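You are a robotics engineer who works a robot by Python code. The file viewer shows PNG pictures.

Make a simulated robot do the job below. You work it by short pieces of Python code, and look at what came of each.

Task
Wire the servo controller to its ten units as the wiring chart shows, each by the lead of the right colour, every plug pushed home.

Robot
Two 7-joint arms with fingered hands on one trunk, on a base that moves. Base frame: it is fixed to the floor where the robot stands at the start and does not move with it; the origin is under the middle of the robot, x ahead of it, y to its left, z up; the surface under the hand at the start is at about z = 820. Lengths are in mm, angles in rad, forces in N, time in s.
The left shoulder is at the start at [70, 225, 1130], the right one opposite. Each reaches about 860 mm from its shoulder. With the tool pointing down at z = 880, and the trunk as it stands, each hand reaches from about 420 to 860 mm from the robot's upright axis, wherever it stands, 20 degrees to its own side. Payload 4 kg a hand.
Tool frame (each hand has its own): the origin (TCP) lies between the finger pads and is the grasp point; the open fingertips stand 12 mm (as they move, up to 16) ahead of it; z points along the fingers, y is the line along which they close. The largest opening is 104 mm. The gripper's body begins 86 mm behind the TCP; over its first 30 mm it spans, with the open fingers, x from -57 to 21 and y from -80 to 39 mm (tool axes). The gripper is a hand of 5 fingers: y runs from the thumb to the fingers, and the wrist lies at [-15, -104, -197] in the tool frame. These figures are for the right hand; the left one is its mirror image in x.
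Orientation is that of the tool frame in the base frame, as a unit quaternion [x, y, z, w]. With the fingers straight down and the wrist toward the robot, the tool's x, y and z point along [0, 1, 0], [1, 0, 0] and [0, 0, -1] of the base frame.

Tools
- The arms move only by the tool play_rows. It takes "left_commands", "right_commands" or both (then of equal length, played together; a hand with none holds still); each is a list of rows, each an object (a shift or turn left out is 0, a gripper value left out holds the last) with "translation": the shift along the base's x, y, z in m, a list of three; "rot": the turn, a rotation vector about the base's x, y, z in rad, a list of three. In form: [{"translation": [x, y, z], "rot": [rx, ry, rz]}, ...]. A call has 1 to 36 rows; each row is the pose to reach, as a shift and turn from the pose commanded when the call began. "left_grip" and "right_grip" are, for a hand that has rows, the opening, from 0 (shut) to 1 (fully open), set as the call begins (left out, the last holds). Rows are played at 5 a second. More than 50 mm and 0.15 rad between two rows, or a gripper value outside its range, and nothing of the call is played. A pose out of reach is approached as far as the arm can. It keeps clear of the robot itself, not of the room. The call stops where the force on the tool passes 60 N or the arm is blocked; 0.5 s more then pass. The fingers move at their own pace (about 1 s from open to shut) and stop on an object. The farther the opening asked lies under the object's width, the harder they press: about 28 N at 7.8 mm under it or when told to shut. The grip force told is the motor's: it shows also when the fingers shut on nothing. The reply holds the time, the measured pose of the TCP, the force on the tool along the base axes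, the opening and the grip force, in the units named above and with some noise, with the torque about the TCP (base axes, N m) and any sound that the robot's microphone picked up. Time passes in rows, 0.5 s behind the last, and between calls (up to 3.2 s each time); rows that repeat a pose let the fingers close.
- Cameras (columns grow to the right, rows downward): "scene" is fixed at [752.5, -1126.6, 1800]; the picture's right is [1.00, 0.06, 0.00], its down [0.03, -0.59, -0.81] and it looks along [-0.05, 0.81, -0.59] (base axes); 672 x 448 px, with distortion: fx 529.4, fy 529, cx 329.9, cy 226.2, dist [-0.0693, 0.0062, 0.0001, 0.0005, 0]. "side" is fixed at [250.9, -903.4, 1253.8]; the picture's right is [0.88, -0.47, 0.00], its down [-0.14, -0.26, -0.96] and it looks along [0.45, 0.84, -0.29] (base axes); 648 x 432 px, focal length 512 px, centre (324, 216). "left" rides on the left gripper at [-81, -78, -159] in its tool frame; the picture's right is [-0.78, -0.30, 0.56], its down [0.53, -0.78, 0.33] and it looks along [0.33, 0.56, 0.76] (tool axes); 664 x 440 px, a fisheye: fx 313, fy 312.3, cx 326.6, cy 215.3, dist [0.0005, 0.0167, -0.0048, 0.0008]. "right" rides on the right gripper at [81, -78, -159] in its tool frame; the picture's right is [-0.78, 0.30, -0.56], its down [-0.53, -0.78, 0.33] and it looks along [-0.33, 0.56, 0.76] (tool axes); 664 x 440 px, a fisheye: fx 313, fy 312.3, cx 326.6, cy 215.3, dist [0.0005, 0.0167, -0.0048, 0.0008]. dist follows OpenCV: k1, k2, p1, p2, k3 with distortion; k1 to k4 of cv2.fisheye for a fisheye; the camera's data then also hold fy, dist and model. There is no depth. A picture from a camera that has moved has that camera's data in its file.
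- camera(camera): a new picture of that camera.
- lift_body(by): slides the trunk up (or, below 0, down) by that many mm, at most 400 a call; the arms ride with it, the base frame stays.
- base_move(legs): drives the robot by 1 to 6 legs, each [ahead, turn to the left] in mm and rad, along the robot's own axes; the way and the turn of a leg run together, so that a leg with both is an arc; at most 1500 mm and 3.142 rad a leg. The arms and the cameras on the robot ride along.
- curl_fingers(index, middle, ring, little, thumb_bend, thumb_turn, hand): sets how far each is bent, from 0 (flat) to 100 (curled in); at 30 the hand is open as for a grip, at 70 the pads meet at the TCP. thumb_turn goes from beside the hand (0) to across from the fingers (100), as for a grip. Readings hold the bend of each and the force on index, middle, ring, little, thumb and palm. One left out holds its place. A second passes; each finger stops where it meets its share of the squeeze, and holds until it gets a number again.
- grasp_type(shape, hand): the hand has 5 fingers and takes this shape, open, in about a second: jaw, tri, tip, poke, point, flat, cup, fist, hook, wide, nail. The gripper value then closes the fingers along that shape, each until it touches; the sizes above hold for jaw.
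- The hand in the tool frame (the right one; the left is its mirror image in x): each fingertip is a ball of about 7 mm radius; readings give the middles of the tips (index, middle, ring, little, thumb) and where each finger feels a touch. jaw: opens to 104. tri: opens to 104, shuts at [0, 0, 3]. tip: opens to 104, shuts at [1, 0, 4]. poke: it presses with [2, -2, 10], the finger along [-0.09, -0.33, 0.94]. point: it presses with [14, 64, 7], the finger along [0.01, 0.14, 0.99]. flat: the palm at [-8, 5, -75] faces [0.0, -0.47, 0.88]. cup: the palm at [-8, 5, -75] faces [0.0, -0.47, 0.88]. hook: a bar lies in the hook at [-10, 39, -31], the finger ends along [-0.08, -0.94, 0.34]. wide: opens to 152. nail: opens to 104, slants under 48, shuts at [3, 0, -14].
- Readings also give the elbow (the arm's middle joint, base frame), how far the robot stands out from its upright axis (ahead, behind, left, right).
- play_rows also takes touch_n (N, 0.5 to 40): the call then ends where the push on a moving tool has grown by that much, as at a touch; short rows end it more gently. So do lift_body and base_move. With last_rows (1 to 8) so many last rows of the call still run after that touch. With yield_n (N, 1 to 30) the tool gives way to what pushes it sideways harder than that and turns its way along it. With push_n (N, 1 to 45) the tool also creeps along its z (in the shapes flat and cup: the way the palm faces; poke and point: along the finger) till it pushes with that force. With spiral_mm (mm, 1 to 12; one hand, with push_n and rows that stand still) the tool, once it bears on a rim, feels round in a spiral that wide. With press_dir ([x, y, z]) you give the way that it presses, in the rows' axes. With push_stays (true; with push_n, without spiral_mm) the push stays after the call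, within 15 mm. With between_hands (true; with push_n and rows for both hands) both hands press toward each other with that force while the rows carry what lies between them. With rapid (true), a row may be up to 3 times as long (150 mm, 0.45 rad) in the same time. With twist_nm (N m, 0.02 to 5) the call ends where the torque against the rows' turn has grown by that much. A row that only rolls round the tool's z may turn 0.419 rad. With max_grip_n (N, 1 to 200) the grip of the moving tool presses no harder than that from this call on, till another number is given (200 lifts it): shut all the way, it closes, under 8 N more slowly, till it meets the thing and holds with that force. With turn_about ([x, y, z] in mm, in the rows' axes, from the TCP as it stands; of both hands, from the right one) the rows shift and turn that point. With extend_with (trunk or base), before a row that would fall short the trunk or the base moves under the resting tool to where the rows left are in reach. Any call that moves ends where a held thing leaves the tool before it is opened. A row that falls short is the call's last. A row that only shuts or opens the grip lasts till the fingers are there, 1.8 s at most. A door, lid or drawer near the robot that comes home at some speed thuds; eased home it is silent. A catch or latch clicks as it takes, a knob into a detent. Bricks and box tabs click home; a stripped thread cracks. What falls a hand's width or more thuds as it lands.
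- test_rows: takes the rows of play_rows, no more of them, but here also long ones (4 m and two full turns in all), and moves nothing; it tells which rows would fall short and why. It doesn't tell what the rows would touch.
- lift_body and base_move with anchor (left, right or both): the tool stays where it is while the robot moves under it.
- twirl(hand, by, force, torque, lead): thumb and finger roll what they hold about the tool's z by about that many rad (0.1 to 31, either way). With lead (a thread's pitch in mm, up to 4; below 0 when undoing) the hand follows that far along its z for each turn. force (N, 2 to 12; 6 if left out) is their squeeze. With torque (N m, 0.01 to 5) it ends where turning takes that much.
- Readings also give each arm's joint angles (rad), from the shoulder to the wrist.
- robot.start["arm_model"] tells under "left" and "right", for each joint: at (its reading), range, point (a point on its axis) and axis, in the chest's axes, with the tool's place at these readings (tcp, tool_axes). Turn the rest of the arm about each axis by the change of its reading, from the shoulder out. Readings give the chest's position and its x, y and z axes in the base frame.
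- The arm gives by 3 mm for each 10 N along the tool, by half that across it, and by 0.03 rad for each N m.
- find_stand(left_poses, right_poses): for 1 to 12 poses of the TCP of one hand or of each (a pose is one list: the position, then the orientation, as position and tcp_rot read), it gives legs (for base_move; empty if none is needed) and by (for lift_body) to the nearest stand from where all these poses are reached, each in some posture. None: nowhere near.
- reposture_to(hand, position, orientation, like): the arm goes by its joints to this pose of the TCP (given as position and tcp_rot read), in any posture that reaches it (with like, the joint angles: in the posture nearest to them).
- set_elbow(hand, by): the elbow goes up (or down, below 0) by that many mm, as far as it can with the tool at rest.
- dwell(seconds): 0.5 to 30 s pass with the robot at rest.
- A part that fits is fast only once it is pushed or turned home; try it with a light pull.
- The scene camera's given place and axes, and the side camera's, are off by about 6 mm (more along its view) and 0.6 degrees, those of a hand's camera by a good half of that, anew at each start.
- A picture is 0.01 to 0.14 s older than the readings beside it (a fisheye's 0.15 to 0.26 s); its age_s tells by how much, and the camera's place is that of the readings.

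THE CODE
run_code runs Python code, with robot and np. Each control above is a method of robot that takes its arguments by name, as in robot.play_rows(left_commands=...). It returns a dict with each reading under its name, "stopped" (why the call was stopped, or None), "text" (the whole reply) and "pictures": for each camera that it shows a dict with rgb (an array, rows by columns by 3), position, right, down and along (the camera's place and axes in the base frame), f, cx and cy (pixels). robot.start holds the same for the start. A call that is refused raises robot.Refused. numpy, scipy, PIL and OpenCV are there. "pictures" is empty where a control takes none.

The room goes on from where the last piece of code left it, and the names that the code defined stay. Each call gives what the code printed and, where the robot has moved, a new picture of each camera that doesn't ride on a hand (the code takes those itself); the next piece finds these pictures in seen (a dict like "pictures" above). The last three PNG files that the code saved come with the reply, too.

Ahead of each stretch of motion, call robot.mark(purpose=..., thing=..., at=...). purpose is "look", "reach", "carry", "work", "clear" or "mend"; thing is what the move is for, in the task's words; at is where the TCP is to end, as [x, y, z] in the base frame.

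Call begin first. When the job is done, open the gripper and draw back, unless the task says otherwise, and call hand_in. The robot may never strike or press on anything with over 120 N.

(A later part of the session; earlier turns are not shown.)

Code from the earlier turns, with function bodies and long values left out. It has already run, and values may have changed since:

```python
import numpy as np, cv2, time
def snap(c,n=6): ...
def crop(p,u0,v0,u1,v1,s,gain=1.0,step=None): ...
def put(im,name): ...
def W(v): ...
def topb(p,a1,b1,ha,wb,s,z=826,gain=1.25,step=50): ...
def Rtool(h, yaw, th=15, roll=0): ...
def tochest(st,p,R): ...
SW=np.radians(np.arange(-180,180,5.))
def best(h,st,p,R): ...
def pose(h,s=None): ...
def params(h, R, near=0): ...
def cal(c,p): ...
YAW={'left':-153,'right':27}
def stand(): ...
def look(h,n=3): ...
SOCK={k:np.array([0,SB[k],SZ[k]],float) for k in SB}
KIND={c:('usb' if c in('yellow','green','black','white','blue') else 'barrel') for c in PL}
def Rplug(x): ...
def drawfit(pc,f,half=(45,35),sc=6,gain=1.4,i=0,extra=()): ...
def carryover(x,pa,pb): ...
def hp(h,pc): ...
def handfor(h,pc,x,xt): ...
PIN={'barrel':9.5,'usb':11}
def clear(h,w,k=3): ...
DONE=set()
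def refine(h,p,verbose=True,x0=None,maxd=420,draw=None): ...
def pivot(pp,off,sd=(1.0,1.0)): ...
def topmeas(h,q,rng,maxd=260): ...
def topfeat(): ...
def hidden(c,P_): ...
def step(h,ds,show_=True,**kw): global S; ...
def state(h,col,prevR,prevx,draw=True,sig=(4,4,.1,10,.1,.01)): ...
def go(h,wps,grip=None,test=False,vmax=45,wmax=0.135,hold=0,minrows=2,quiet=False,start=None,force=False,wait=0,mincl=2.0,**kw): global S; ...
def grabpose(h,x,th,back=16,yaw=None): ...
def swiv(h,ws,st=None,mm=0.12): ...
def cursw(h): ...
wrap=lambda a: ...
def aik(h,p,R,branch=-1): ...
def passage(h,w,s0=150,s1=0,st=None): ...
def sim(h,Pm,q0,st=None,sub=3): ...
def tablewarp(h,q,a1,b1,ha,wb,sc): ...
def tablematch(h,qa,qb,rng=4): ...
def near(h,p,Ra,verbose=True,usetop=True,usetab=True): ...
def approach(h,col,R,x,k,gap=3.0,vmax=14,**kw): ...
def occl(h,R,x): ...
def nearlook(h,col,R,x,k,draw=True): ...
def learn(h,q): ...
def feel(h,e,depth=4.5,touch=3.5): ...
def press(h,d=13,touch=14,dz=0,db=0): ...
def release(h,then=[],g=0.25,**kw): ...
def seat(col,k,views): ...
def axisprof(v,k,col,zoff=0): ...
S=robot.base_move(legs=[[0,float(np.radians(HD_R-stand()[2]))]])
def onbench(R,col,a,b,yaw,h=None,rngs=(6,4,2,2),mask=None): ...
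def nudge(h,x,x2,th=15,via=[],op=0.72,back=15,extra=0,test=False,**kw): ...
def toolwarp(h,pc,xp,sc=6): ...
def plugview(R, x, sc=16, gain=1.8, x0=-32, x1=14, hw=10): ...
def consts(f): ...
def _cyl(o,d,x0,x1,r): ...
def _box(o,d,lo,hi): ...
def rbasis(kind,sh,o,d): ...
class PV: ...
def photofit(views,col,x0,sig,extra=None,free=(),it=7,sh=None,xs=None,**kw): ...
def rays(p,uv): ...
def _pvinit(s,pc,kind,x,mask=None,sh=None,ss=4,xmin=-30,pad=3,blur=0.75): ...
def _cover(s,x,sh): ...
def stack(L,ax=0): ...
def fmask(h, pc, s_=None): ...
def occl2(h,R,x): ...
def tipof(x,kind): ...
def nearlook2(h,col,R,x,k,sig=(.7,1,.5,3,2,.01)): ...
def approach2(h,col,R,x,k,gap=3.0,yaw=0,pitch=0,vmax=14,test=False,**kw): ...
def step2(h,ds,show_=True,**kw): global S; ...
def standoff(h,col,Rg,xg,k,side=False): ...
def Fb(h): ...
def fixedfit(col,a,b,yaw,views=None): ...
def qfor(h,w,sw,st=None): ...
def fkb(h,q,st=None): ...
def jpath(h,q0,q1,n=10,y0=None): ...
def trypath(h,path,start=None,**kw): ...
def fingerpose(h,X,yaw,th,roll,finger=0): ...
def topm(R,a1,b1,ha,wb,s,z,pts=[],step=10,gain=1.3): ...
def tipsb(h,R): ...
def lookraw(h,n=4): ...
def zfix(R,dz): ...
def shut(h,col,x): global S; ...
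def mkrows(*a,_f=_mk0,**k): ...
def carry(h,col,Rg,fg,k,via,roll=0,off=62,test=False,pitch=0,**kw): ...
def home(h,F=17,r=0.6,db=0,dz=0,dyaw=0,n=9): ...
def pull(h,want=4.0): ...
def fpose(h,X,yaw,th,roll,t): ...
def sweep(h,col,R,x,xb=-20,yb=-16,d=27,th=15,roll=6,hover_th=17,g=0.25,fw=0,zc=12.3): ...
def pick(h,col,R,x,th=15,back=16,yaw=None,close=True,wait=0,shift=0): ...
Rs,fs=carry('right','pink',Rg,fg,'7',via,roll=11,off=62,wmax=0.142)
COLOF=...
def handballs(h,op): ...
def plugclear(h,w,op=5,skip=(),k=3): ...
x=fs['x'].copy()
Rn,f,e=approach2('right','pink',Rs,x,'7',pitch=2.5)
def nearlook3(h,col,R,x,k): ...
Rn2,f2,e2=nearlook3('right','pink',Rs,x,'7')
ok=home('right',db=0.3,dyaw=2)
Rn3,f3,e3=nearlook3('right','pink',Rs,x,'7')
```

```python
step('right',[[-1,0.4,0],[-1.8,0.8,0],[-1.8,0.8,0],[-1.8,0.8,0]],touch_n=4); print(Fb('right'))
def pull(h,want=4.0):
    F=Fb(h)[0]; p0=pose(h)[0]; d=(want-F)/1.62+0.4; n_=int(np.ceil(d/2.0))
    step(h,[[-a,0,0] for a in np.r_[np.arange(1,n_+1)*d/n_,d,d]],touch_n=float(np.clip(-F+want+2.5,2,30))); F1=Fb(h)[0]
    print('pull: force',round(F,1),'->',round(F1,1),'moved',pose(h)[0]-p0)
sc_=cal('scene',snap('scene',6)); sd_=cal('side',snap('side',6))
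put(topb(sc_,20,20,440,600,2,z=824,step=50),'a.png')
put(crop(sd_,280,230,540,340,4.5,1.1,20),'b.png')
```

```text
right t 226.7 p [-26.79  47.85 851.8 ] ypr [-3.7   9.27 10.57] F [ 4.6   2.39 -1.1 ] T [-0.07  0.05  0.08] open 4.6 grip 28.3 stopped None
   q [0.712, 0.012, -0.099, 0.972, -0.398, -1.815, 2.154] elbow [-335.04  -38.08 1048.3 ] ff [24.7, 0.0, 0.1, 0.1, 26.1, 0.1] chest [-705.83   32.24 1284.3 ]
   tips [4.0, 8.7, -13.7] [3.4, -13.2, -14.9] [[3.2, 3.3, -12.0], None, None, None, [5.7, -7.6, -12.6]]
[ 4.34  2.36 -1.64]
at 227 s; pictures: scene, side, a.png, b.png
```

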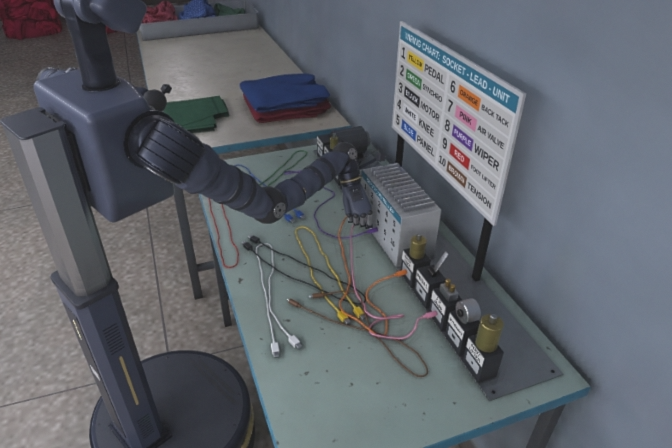

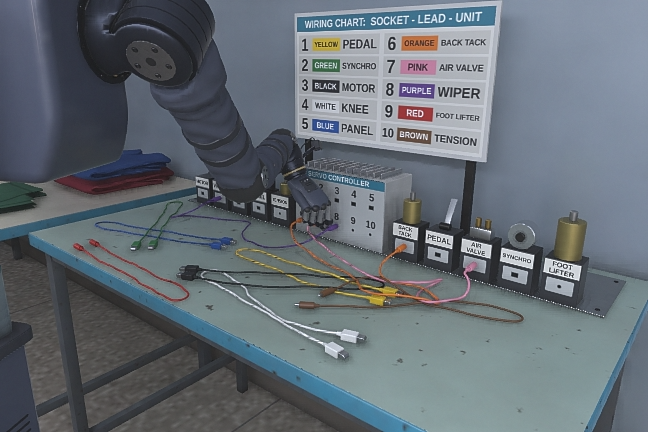

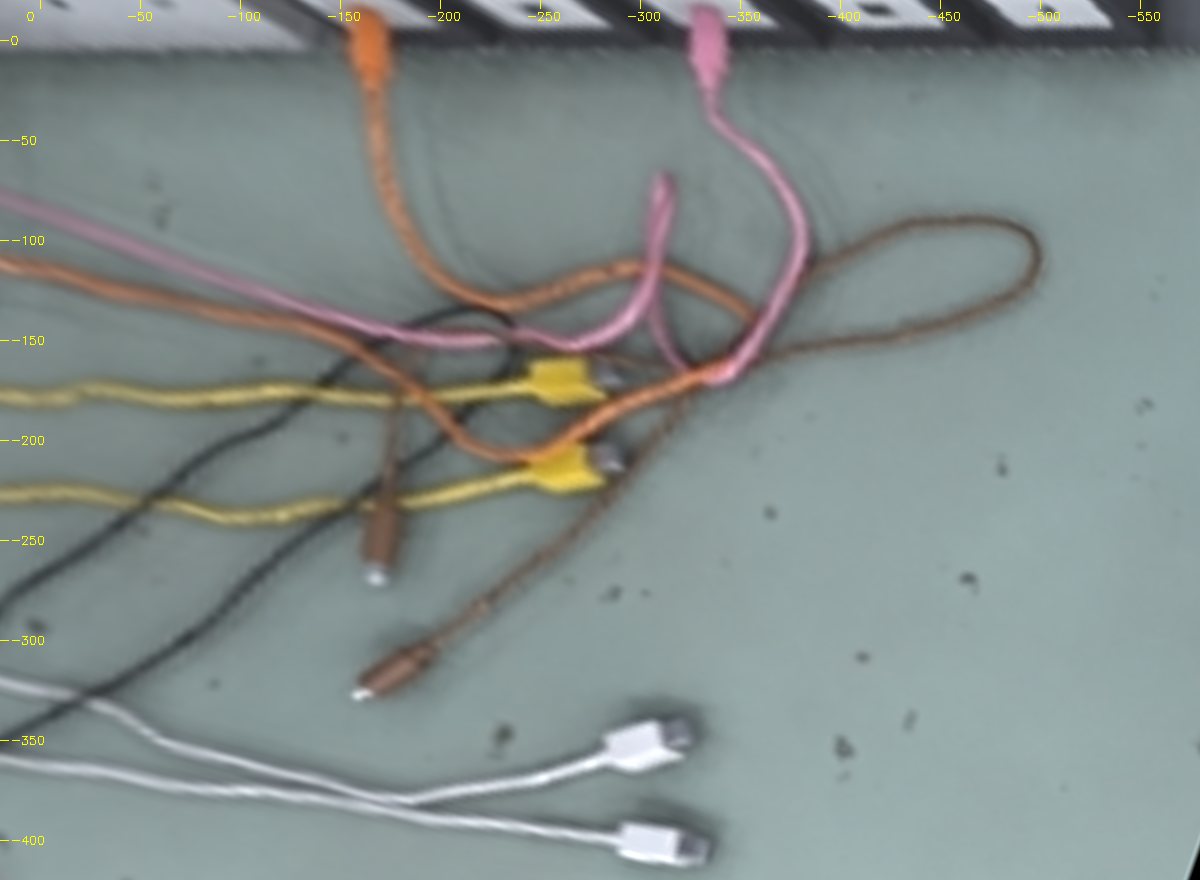

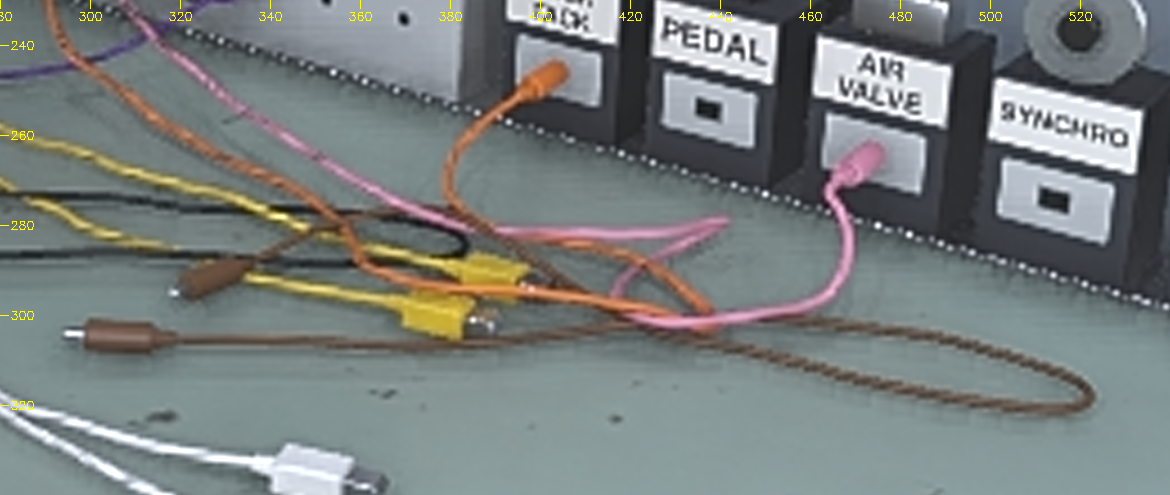

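```python
DONE.add('7')
fb=fixedfit('brown',-324,-163,124); xb=fb['x']; w=grabpose('right',xb,17,16)
def release(h,then=[],g=0.25,up1=20,**kw):
    p,R=pose(h); e=params(h,R,YAW[h]); up=-R[:,2]; up[0]=0; up/=np.linalg.norm(up); F=Fb(h)
    w1=np.r_[p+up*up1+[-3,0,0],e]; w2=np.r_[p+up*45+[-22,0,0],e]
    return go(h,[w1,w2]+then,grip=g,wait=2,**kw)
path=[[-165,-85,910,50,13,4],[-255,-165,890,103,14,0],w+[0,0,28,0,0,0]]
rows,Pm=mkrows('right',[[-90,20,905,5,10,9]]+path,YAW['right'])
for q,e_,z in sim('right',Pm,S['right_joint angles'])[::3]: print('   ',q,round(e_),round(z))
robot.mark(purpose='clear',thing='pink plug in socket 7',at=W([-90,20,905]).tolist())
release('right',then=[[-90,20,905,5,10,9]],g=0.155,hold=1)
V1=look('right'); R1=refine('right',V1,verbose=False); R1['h']='right'; seat('pink','7',[R1]); seat('orange','6',[R1]); seat('purple','8',[R1])
robot.mark(purpose='reach',thing='brown plug',at=W(w[:3]).tolist())
go('right',path,grip=0.25,hold=3,wmax=0.145)
R=zfix(lookraw('right'),-2.3); f=onbench(R,'brown',*xb[[0,1,3]],mask=fmask('right',R))
put(stack([crop(V1,150,100,450,350,1.8,1.3,100),drawfit(R,f,(60,40),5,gain=1.5)],1),'a.png'); put(crop(R,0,0,664,440,1.5,1.3,100),'b.png')
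```

```text
brown [-323.55 -167.2   825.57  124.15] 0.17 51
    [ 0.66  0.02 -0.11  1.1  -0.4  -1.88  2.11] 0 1036
    [ 0.36  0.09 -0.13  1.72 -0.46 -2.01  1.75] 12 983
    [ 0.1   0.27 -0.1   2.04 -0.28 -1.88  1.47] 0 969
    [-0.19  0.45  0.05  2.24  0.   -1.61  1.24] 0 990
    [-0.55  0.62  0.27  2.31  0.32 -1.2   0.98] 0 1048
    [-0.92  0.79  0.45  2.26  0.7  -0.76  0.6 ] 0 1133
    [-1.15  0.98  0.42  2.12  1.19 -0.37  0.02] 28 1195
right t 229.6 p [-90.18  20.32 906.2 ] ypr [ 4.85 10.29  8.96] F [ 0.64  0.49 -0.2 ] T [0.01 0.02 0.01] open 16.0 grip 0.0 stopped None
   q [0.475, -0.042, -0.038, 1.527, -0.59, -2.005, 1.817] elbow [-401.34  -52.75  998.1 ] ff [0.1, 0.0, 0.1, 0.0, 0.0, 0.1] chest [-706.93   31.18 1283.  ]
seat pink 7 gap 0.26 [ 0.54 -0.46 -0.  ] 53 0.36
seat orange 6 gap 0.51 [ 1.31 -0.18  0.  ] 55 0.31
seat purple 8 gap 0.65 [ 1.94 -0.26 -0.  ] 47 0.17
right t 233.6 p [-315.44 -179.03  840.  ] ypr [123.99  16.73  -0.2 ] F [0.17 0.15 0.6 ] T [ 0.01 -0.02  0.02] open 25.8 grip 0.1 stopped None
   q [-0.986, 0.688, 0.452, 2.098, 1.281, -0.675, -0.3] elbow [-623.07 -419.69 1134.1 ] ff [0.0, 0.0, 0.0, 0.1, 0.0, 0.1] chest [-707.09   30.81 1283.4 ]
brown [-325.94 -169.77  825.57  124.61] 0.21 42
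at 234 s; pictures: scene, side, a.png, b.png
```

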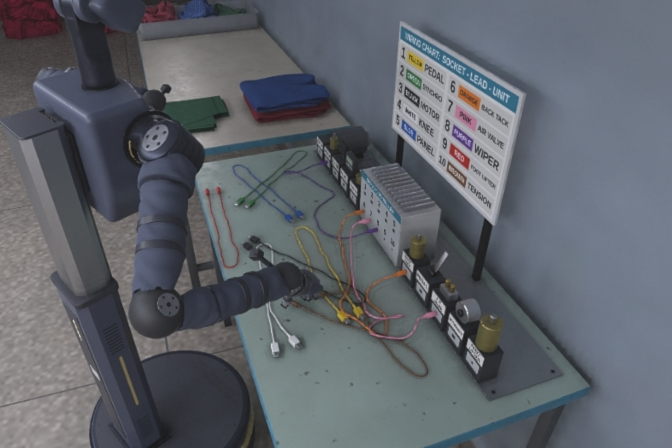

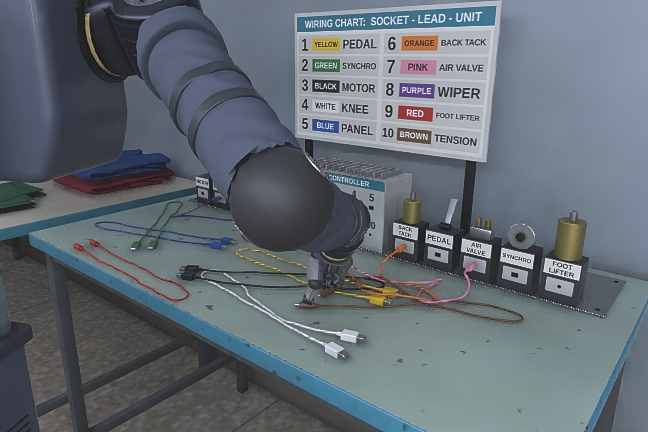

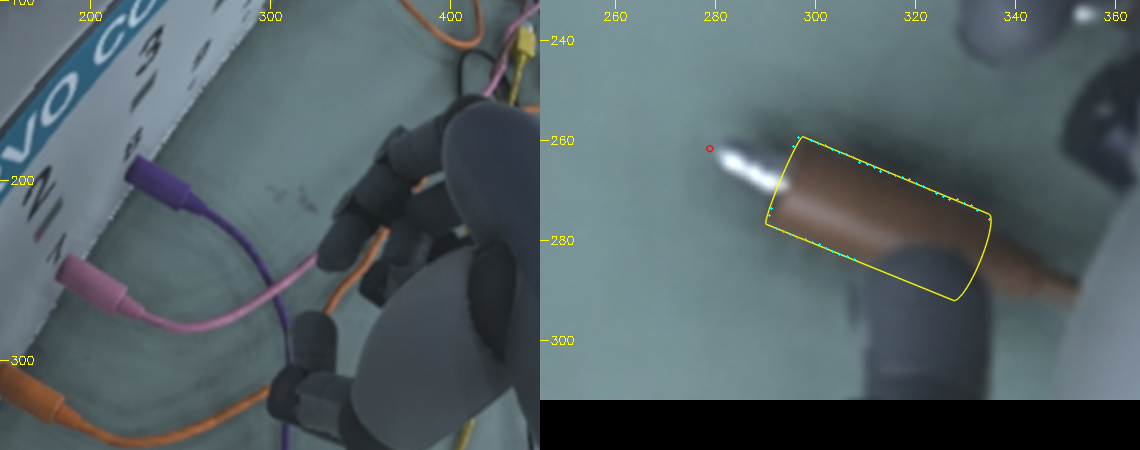

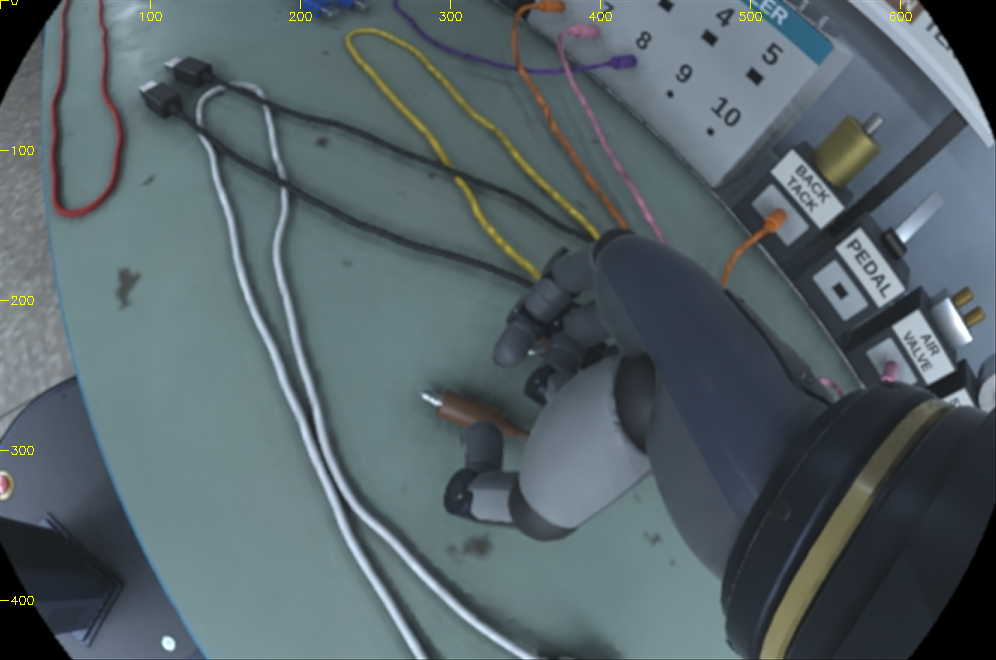

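```python
Rg,fg=pick('right','brown',R,f['x'],th=19)
via=[[-275,-185,880,95,17,0],[-195,-160,905,48,17,3],[-125,-115,880,10,18,6]]
Rs,fs=carry('right','brown',Rg,fg,'10',via,roll=6,off=58,wmax=0.142)
im1,a1=plugview(Rs,np.r_[fs['x'][:4],0,fs['x'][5]],gain=2.5); im0,a0=plugview(Rg,fg['x'],gain=2.2); print(a0,a1)
put(np.vstack([im0,im1]),'a.png')
```

```text
grab [-316.94 -180.7   813.99  124.61   19.      0.  ] [(247.6, 'litMCP', 'BACK'), (248.0, 'litMCP', 'PEDAL')]
   >> stopped in row 9 (right hand): the force on the tool changed by as much as was asked; the commanded pose now lies on the row's line, as far along as the tool got
   at [-314.7 -180.1  812.8] tips [1.5, 20.1, -14.3] [1.7, -21.0, -15.3] [None, None, None, None, [-2.1, -23.0, -7.3]]
right t 239.2 p [-316.81 -179.97  813.3 ] ypr [124.88  18.69  -0.01] F [-0.83 -0.41  4.3 ] T [-0.01  0.07 -0.04] open 5.9 grip 28.3 stopped None
   q [-0.901, 0.641, 0.405, 1.993, 1.349, -0.717, -0.435] elbow [-628.64 -406.68 1110.1 ] ff [25.1, 0.1, 0.1, 0.0, 26.5, 0.0] chest [-707.55   31.01 1283.  ]
   tips [3.9, 8.3, -14.3] [2.6, -11.9, -15.7] [[4.6, 5.0, -13.3], None, None, None, [2.7, -7.8, -13.4]]
held [-328.07 -170.1   825.57  127.62    0.      0.  ] 0.16 25 dz -2.2 pinch in plug [-16.63  -0.04   2.  ]
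20 every row is in reach [ -78.08 -104.6   850.05   -2.83   18.45    6.05] home [(7.2, 'thIP', 'ctrl'), (10.0, 'tipT', 'ctrl'), (15.3, 'thMCP', 'ctrl')]
right t 243.5 p [ -77.03 -104.86  848.7 ] ypr [-2.72 18.74  5.95] F [ 0.14 -1.47  1.  ] T [ 0.01 -0.   -0.01] open 5.1 grip 28.1 stopped None
   q [0.269, 0.093, 0.096, 1.58, -0.569, -1.773, 1.948] elbow [-437.89 -120.45  972.6 ] ff [26.2, 0.0, 0.0, 0.0, 25.3, 0.1] chest [-707.14   30.94 1283.  ]
swivel 5
refine n 198 ['10', '3', '4', '5', '9', 'BACK', 'PEDAL', 'ctrl'] [ 2.74  1.03 -2.93] [-0.34  0.06  0.  ] sd [0.1  0.17 0.11] med 0.21 bias [-0.   -0.06]
rigid [ -60.4  -103.69  861.37   -0.1     0.37    5.62] 
edge  [ -59.85 -104.65  861.2    -1.7     0.4     5.62] 
photo [ -59.92 -104.55  861.4    -1.18    1.38    5.62] sd [0.08 0.13 0.33 0.3  0.64 0.  ] 2.16 1248 pinch in plug [-16.75  -0.19   1.47] was [-16.63  -0.04   2.  ] sock [  -5.1  -104.09  863.43]
   tips [3.6, 9.2, -13.1] [3.1, -11.4, -15.2] [[3.6, 4.9, -12.3], None, None, None, [3.4, -6.8, -13.2]]
4.141552437059762 3.2641013138972994
at 244 s; pictures: scene, side, b.png, a.png
```

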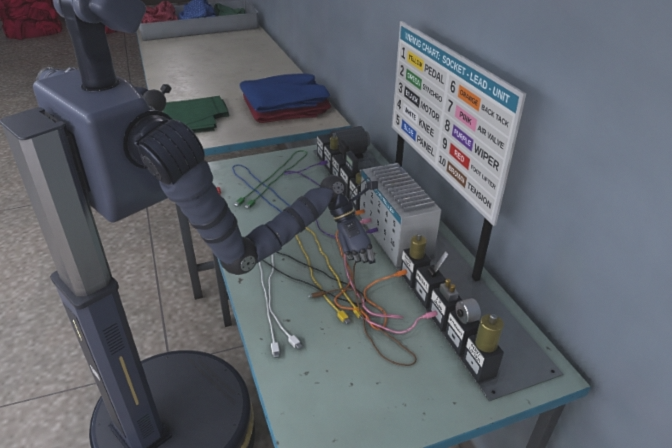

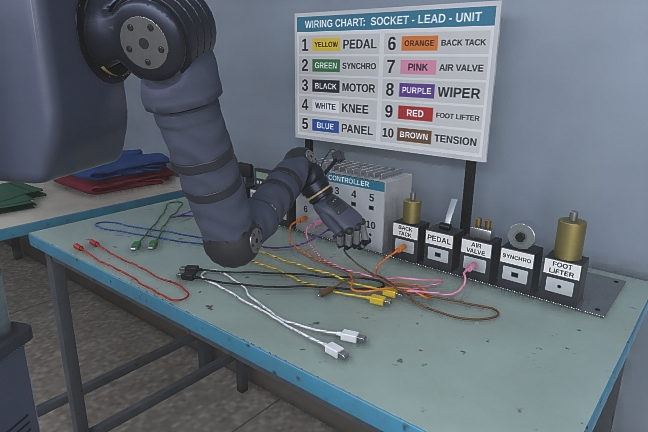

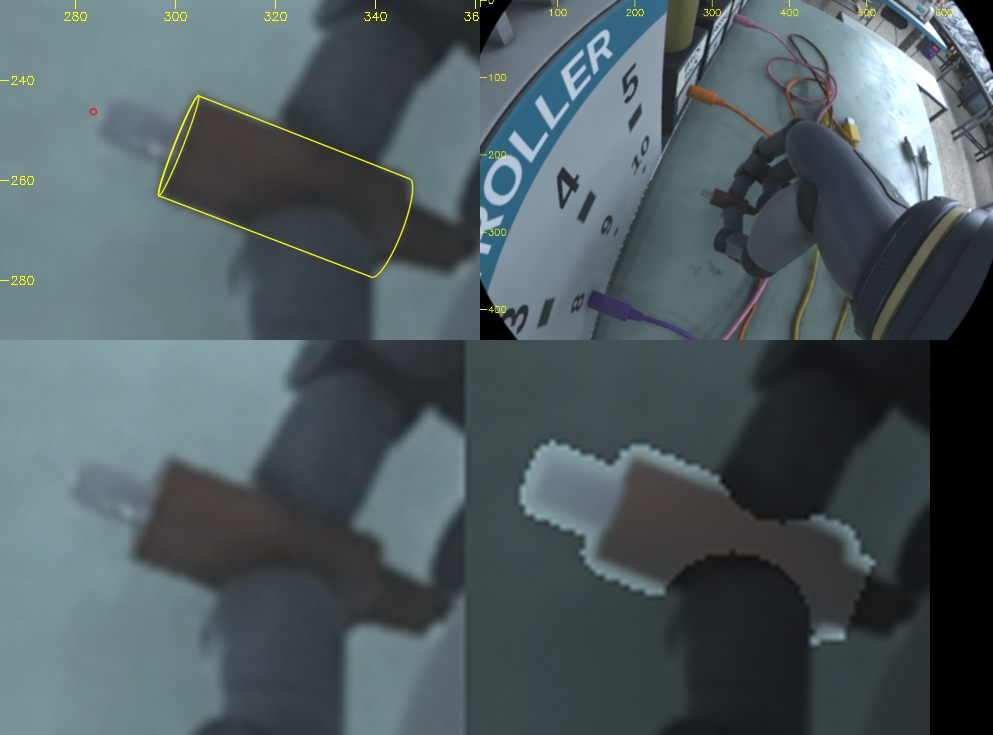

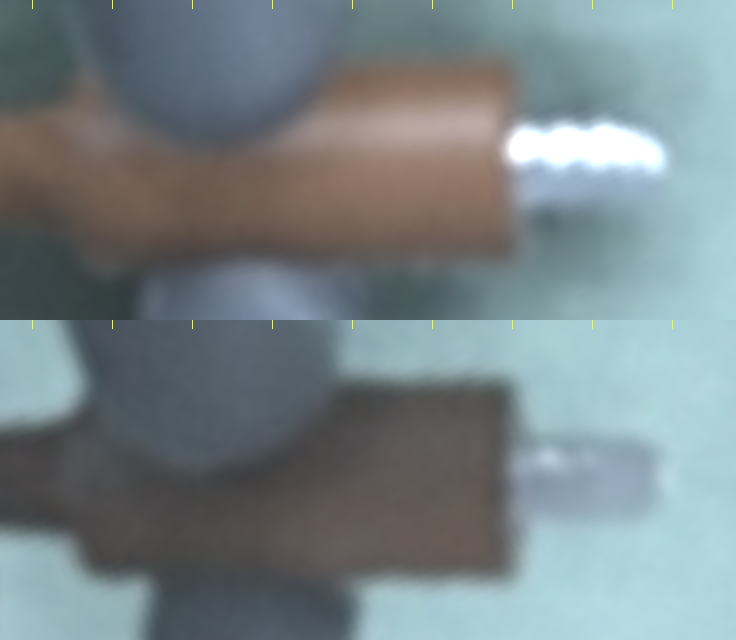

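```python
def insert(h,col,Rs,x,k,pitch=0,yaw=0,bias=(0,0.7,0.5),vis=None):
    global Rn,Rn2,Rn3,en
    vis=(not k.isdigit()) if vis is None else vis; sg=1 if h=='right' else -1
    sk=SOCK[k]; kind=KIND[col]; bias=np.array(bias)*[1,sg,1]; xt=np.array([0,0,0,yaw,pitch,x[5] if kind=='barrel' else 0.]); xt[:3]=sk+bias-[3,0,0]-Rplug(xt)@[PIN[kind],0,0]
    w=handfor(h,Rs,x,xt); wh=w+[PIN[kind]+2,0,0,0,0,0]; print('to',w,'home clearance',clear(h,wh,2),plugclear(h,wh,5 if kind=='barrel' else 17,k=2))
    learn(h,Rs); go(h,[w],start=hp(h,Rs),vmax=14,wmax=0.06,hold=3)
    nl=nearlook2 if vis else nearlook3
    Rn,f,e=nl(h,col,Rs,x,k); en=e
    if abs(e[1]-bias[1])>3 or abs(e[2]-bias[2])>3 or not -7<e[0]<-0.5: print('off; stopping'); return
    robot.mark(purpose='work',thing='%s plug into socket %s'%(col,k),at=W(wh[:3]).tolist())
    F0=Fb(h); feel(h,e-bias); dF=Fb(h)-F0
    Rn2,f2,e2=nl(h,col,Rn if vis else Rs,f['x'] if vis else x,k); print('dF',dF)
    if not(e2[0]>1.5 or (e2[0]>0.3 and abs(dF[0])<1.2 and np.hypot(dF[1],dF[2])>1.5)): print('not sure that it entered'); return
    ok=home(h,db=float(np.clip(dF[1]*.15,-.5,.5)),dz=float(np.clip(dF[2]*.15,-.5,.5)))
    Rn3,f3,e3=nearlook3(h,col,Rs,x,k)
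    if ok: pull(h)
    return ok
x=fs['x'].copy(); x[4]=0.8
insert('right','brown',Rs,x,'10')
```

```text
to [ -33.36 -103.43  850.67   -1.79   18.04    5.66] home clearance [(8.4, 'thIP', 'ctrl'), (10.7, 'tipT', 'ctrl')] [(49.1, 'iPIP', 'BACK'), (51.9, 'tIP', '8')]
{'BACKl': -0.7, 'BACKr': -0.6, 'PEDALl': -0.0}
right t 245.3 p [ -34.38 -102.64  852.1 ] ypr [-1.76 17.74  5.86] F [-0.56 -1.07 -0.1 ] T [-0.02 -0.01  0.01] open 5.1 grip 28.0 stopped None
   q [0.4, 0.12, 0.11, 1.4, -0.548, -1.721, 1.925] elbow [-396.39 -112.53  991.4 ] ff [26.1, 0.0, 0.1, 0.0, 25.3, 0.1] chest [-707.05   30.91 1283.  ]
near [ 0.12 -0.8  -1.61] [ 0.05 -0.31 -0.22] sd [0.16 0.17 0.19] {'BACKf': 0.27, 'PEDALf': 0.08, 'c2l': 0.21, 'c2r': 0.33, 'c3l': -0.19, 'c3r': -0.04, 'ctf': 0.02} table 6 0.87
rigid [ -17.59 -104.25  862.5    -0.18   -0.03    5.9 ] tip-socket [-2.78 -0.19 -0.93]
right t 247.1 p [ -33.15 -101.53  854.2 ] ypr [-1.74 17.87  5.95] F [-0.38 -1.14 -0.7 ] T [ 0.01 -0.04  0.01] open 5.1 grip 28.0 stopped stopped in row 6 (right hand): the force on the tool changed by as much as was asked; the commanded pose now lies on the row's line, as far along as the tool got
   q [0.407, 0.12, 0.11, 1.398, -0.55, -1.726, 1.92] elbow [-395.91 -110.88  992.5 ] ff [26.4, 0.0, 0.0, 0.0, 25.5, 0.0] chest [-707.36   30.93 1283.  ]
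   tips [3.6, 9.2, -13.1] [3.1, -11.4, -15.2] [[3.3, 5.3, -13.4], None, None, None, [4.2, -7.1, -13.2]]
   >> stopped in row 6 (right hand): the force on the tool changed by as much as was asked; the commanded pose now lies on the row's line, as far along as the tool got
near [ 2.21 -0.18 -3.67] [-0.05 -0.09 -0.07] sd [0.16 0.09 0.11] {'c2l': 0.04, 'c2r': -0.0, 'c3l': -0.02, 'c3r': 0.05, 'c4l': -0.03, 'c4r': 0.05, 'ctf': 0.02} table 9 0.53
rigid [ -14.96 -102.44  865.9    -0.09   -0.12    5.93] tip-socket [-0.16  1.63  2.45]
dF [-0.09 -0.77 -0.64]
not sure that it entered
at 247 s; pictures: scene, side
```

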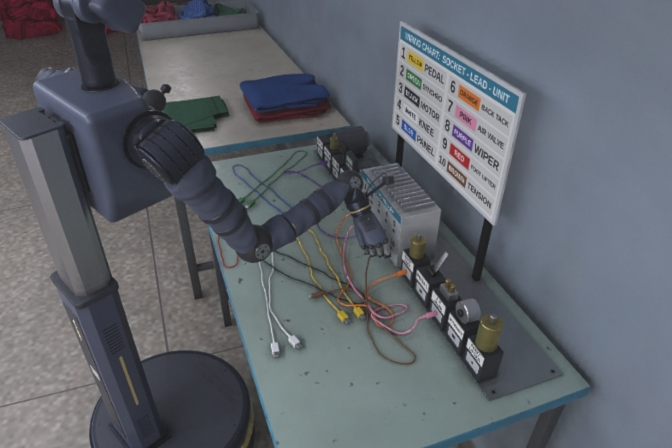

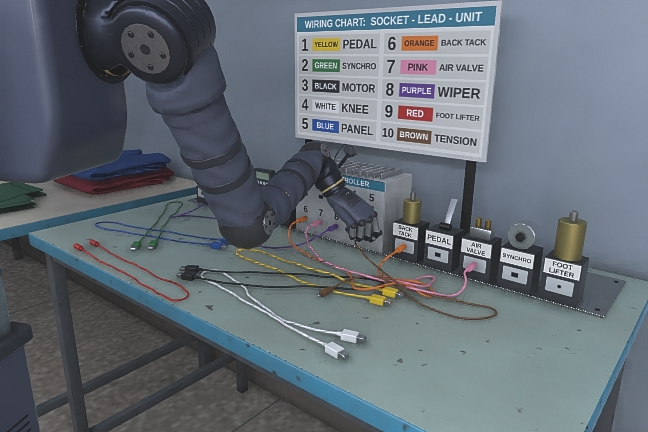

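```python
def refeel(h,col,Rs,x,k,e,bias=(0,0.5,0.2),vis=False):
    global Rn2,Rn3
    c=-(np.array(e)-bias); c[0]=0; F0=Fb(h)
    ds=[c*.5+[-.8,0,0],c+[-.8,0,0],c+[-.4,0,0]]+[c+[a,0,0] for a in np.arange(0.6,6.7,1.0)]; ds+=[ds[-1]]*2
    step(h,ds,touch_n=3.5); dF=Fb(h)-F0
    Rn2,f2,e2=(nearlook2 if vis else nearlook3)(h,col,Rs,x,k); print('dF',dF)
    if not(e2[0]>1.5 or (e2[0]>0.3 and abs(dF[0])<1.2 and np.hypot(dF[1],dF[2])>1.5)): print('not sure that it entered'); return
    ok=home(h,db=float(np.clip(dF[1]*.15,-.5,.5)),dz=float(np.clip(dF[2]*.15,-.5,.5)))
    Rn3,f3,e3=nearlook3(h,col,Rs,x,k)
    if ok: pull(h)
    return ok
refeel('right','brown',Rs,x,'10',[-0.16,1.63,2.45])
```

```text
right t 252.5 p [ -29.75 -103.52  849.5 ] ypr [-1.74 17.65  5.99] F [-1.24 -0.88  0.1 ] T [ 0.01 -0.04  0.02] open 4.6 grip 28.3 stopped stopped in row 8 (right hand): the force on the tool changed by as much as was asked; the commanded pose now lies on the row's line, as far along as the tool got
   q [0.41, 0.122, 0.113, 1.382, -0.548, -1.714, 1.923] elbow [-391.33 -111.85  992.2 ] ff [24.3, 0.0, 0.0, 0.1, 24.2, 0.0] chest [-707.18   30.85 1283.  ]
   tips [4.4, 8.0, -12.9] [4.3, -13.5, -15.1] [[3.9, 4.1, -11.0], None, None, None, [5.3, -7.9, -12.1]]
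   >> stopped in row 8 (right hand): the force on the tool changed by as much as was asked; the commanded pose now lies on the row's line, as far along as the tool got
near [ 1.21  0.51 -3.35] [-0.01 -0.17 -0.11] sd [0.16 0.1  0.11] {'c2l': 0.01, 'c2r': 0.08, 'c3l': -0.05, 'c3r': 0.02, 'c4r': 0.02, 'ctf': 0.05} table 6 0.53
rigid [ -13.   -104.05  862.73   -0.2    -0.21    5.88] tip-socket [ 1.8   0.01 -0.73]
dF [-0.87  0.26  0.8 ]
right t 254.7 p [ -19.27 -103.4   849.8 ] ypr [-2.03 17.47  5.83] F [-11.53  -0.54   0.  ] T [ 0.02 -0.1  -0.02] open 5.4 grip 27.5 stopped None
   q [0.449, 0.129, 0.119, 1.323, -0.546, -1.695, 1.925] elbow [-380.6  -108.58 1000.7 ] ff [27.5, 0.1, 0.0, 0.0, 25.5, 0.1] chest [-709.81   31.32 1282.5 ]
   tips [4.6, 9.3, -14.4] [1.2, -12.0, -15.8] [[3.3, 4.9, -11.7], None, None, None, [1.3, -7.5, -12.9]]
   >> heard: snap
near [ 1.52 -0.52 -2.18] [-0.16  0.03 -0.  ] sd [0.18 0.08 0.09] {'c1l': 0.18, 'c1r': -0.47, 'c2l': 0.04, 'c2r': -0.1, 'c3l': 0.01, 'c3r': 0.08, 'c4l': -0.07, 'c4r': 0.03, 'ctf': 0.0} table 0 None
rigid [  -2.99 -105.78  863.31   -0.08   -0.52    5.57] tip-socket [11.82 -1.7  -0.2 ]
right t 256.2 p [ -22.07 -103.84  851.6 ] ypr [-1.65 17.63  5.86] F [ 4.23  0.49 -1.  ] T [-0.04  0.08  0.1 ] open 5.2 grip 28.2 stopped None
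   q [0.433, 0.126, 0.117, 1.353, -0.548, -1.703, 1.918] elbow [-388.41 -112.65  994.9 ] ff [25.7, 0.1, 0.1, 0.0, 26.7, 0.0] chest [-706.25   31.   1284.3 ]
   tips [4.2, 8.7, -12.9] [3.2, -12.3, -15.8] [[3.1, 4.4, -11.8], None, None, None, [4.1, -8.0, -13.1]]
pull: force -11.5 -> 3.0 moved [-2.8  -0.44  1.8 ]
at 256 s; pictures: scene, side
```

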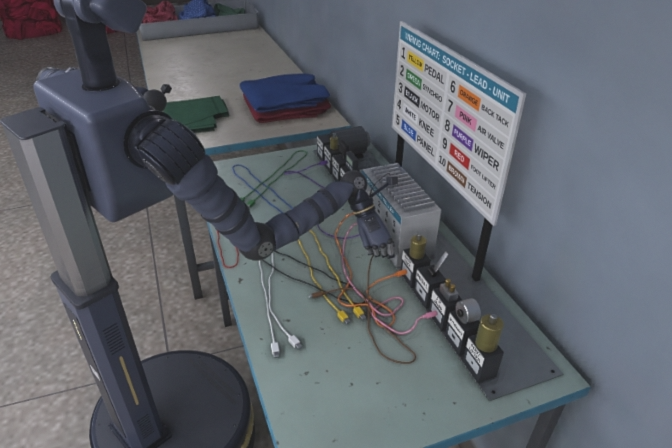

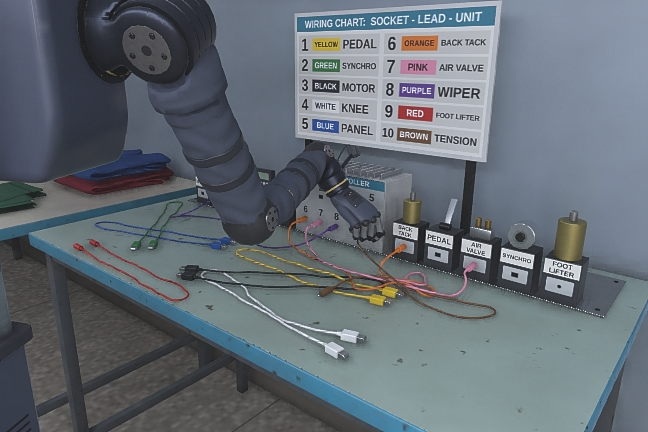

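```python
DONE.add('10')
sc_=cal('scene',snap('scene',8)); sd_=cal('side',snap('side',8))
put(topb(sc_,0,-20,340,480,2.6,z=824,step=50),'a.png')
put(crop(sd_,280,230,520,330,5,1.15,20),'b.png')
put(topb(sd_,0,640,480,700,1.7,z=826,step=50),'c.png')
```

```text
at 256 s; pictures: a.png, b.png, c.png
```

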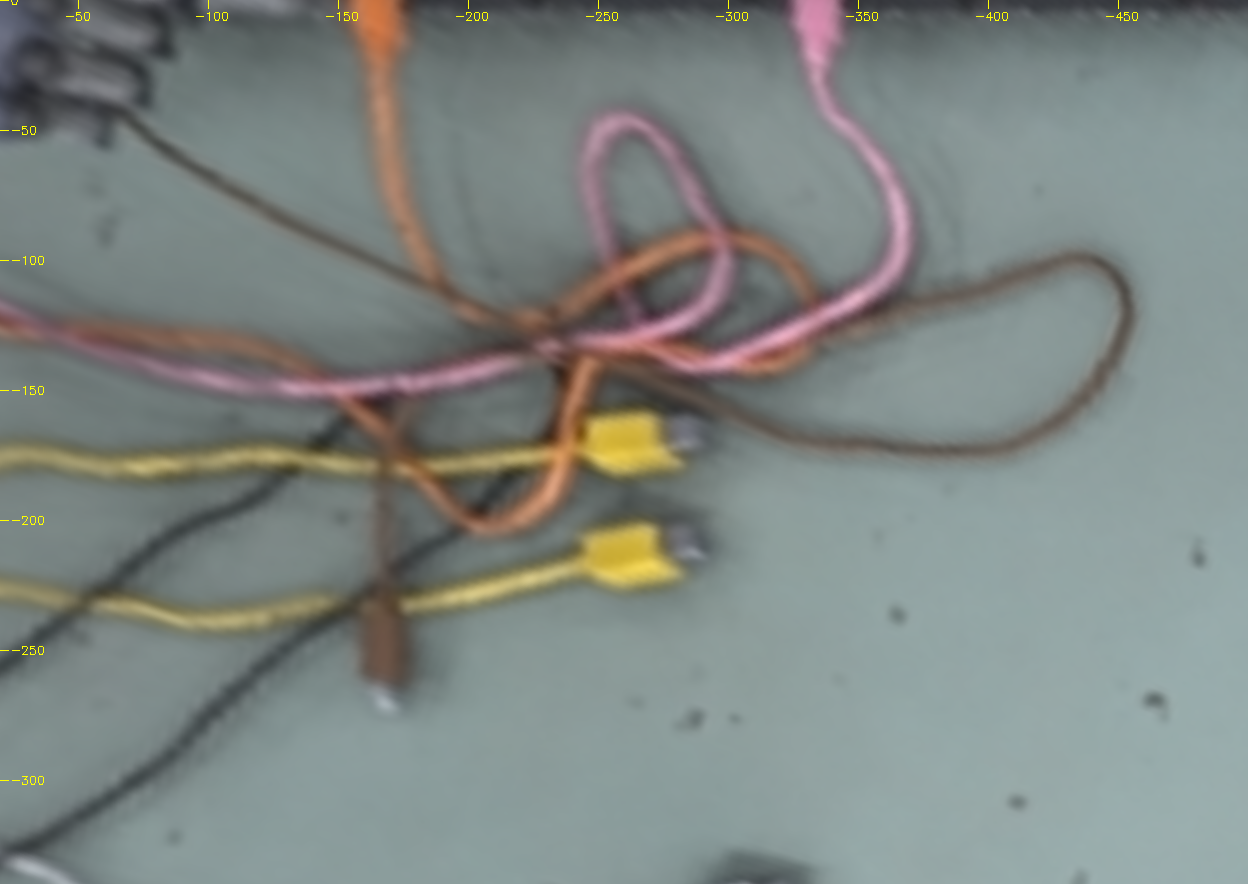

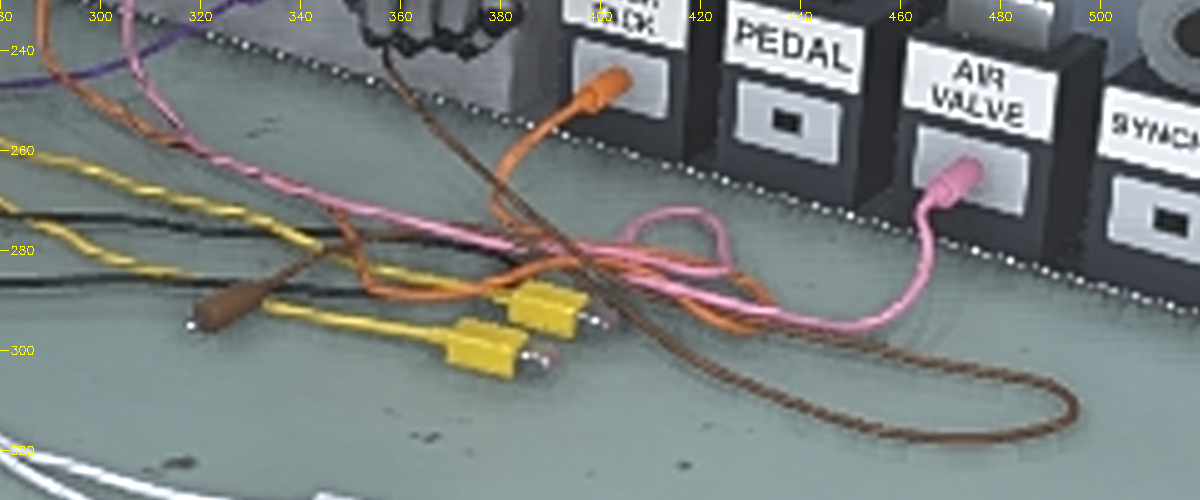

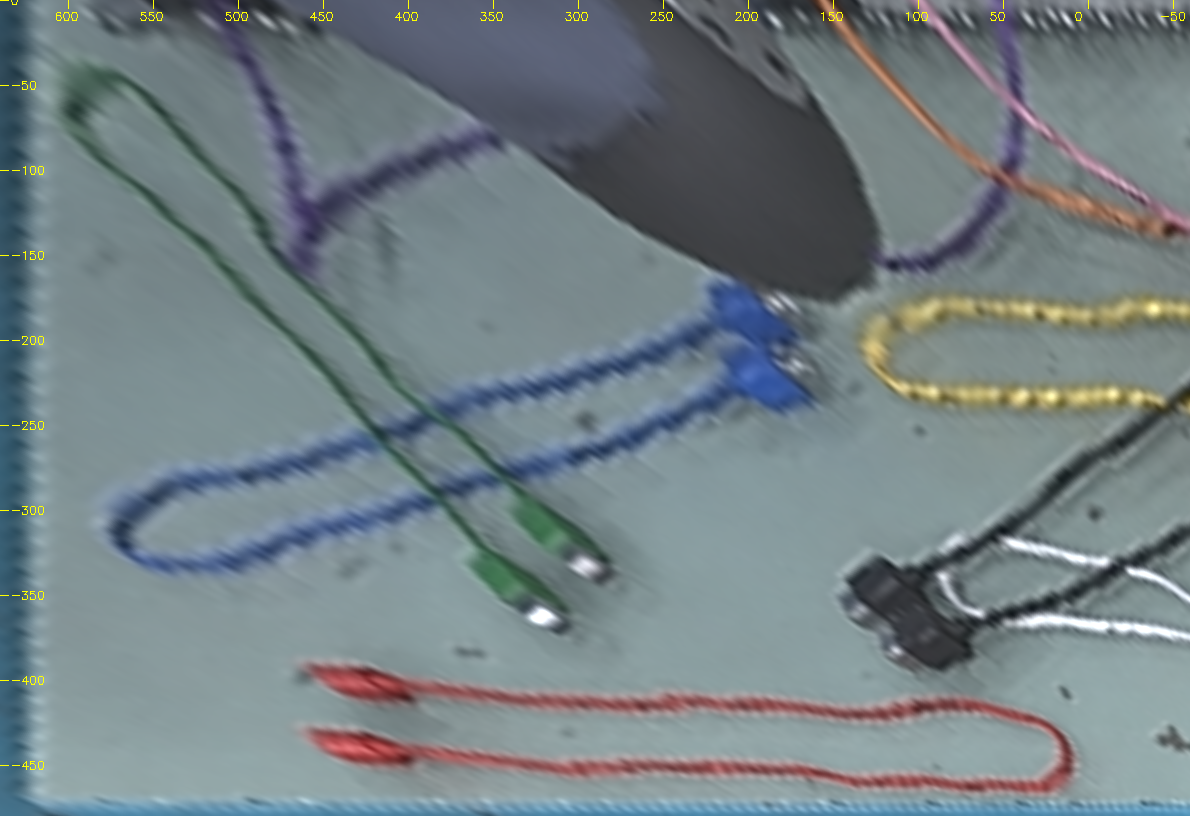

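```python
def sockpose(h,k,th=16,roll=0,off=0):
    R=Rtool(h,0,th,roll); return np.r_[SOCK[k]+[-16.5-off,0,0]-R@np.array([3 if h=='right' else -3,-1.5,-12.5]),0,th,roll]
def bw(h,st,w): return round(float(best(h,st,w[:3],Rtool(h,*w[3:]))[0]),2)
def bwlow(h,st,w,mx=35):
    r=aik(h,*tochest(st,w[:3],Rtool(h,*w[3:])))
    if r is None: return -9
    Q,m,el,d,wr=r; k=(np.degrees(SW)<=mx)&(np.degrees(SW)>=-25); return round(float(min(m[k].max(),(632-d)/60)),2)
st0=stand(); print(st0)
for hd in (26,35,42,50,58):
    st=(st0[0],st0[1],hd,st0[3]); h='right'
    print(hd,'R2',bw(h,st,np.r_[-439,425,814,87,15,0]),'R1',bw(h,st,np.r_[-395,425,814,87,15,0]),'B1',bw(h,st,np.r_[-247,-168,814,180,8,0]),
      'G',bw(h,st,np.r_[-310,315,814,220,15,0]),bw(h,st,np.r_[-340,339,814,220,15,0]),'K',bw(h,st,np.r_[-360,105,814,112,15,0]),
      '9',bwlow(h,st,sockpose(h,'9',15,11,60)),bwlow(h,st,sockpose(h,'9',12,11)),'FOOT',bw(h,st,sockpose(h,'FOOT',18,0,30)),bw(h,st,sockpose(h,'FOOT',18,0)),'SYN',bw(h,st,sockpose(h,'SYNCHRO',18,0,30)),
      'TEN',[ (bwlow(h,st,sockpose(h,'TENSION',18,r,30),80),bwlow(h,st,sockpose(h,'TENSION',15,r),80)) for r in (5,15,25)])
```

```text
(np.float64(-706.2477672991937), np.float64(30.999912171872122), np.float64(26.303181276217366), np.float64(1284.3))
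26 R2 -0.01 R1 0.03 B1 0.84 G 0.27 0.27 K 0.36 9 0.27 0.33 FOOT 0.94 0.71 SYN 0.76 TEN [(-9, -9), (0.26, -9), (0.39, 0.22)]
35 R2 0.14 R1 0.21 B1 0.58 G 0.65 0.58 K 0.29 9 0.29 0.34 FOOT 0.87 0.79 SYN 0.72 TEN [(0.25, -0.0), (0.28, 0.35), (0.32, 0.37)]
42 R2 0.27 R1 0.34 B1 0.51 G 0.84 0.77 K 0.25 9 0.31 0.37 FOOT 0.79 0.76 SYN 0.77 TEN [(0.26, 0.31), (0.27, 0.32), (0.32, 0.35)]
50 R2 0.33 R1 0.38 B1 0.44 G 1.03 0.98 K 0.21 9 0.32 0.39 FOOT 0.74 0.64 SYN 0.66 TEN [(0.28, 0.31), (0.28, 0.33), (0.32, 0.35)]
58 R2 0.27 R1 0.32 B1 0.39 G 1.05 1.06 K 0.18 9 0.33 0.45 FOOT 0.74 0.43 SYN 0.63 TEN [(0.29, 0.32), (0.3, 0.35), (0.33, 0.36)]
at 256 s; pictures: none, as the robot has not moved
```

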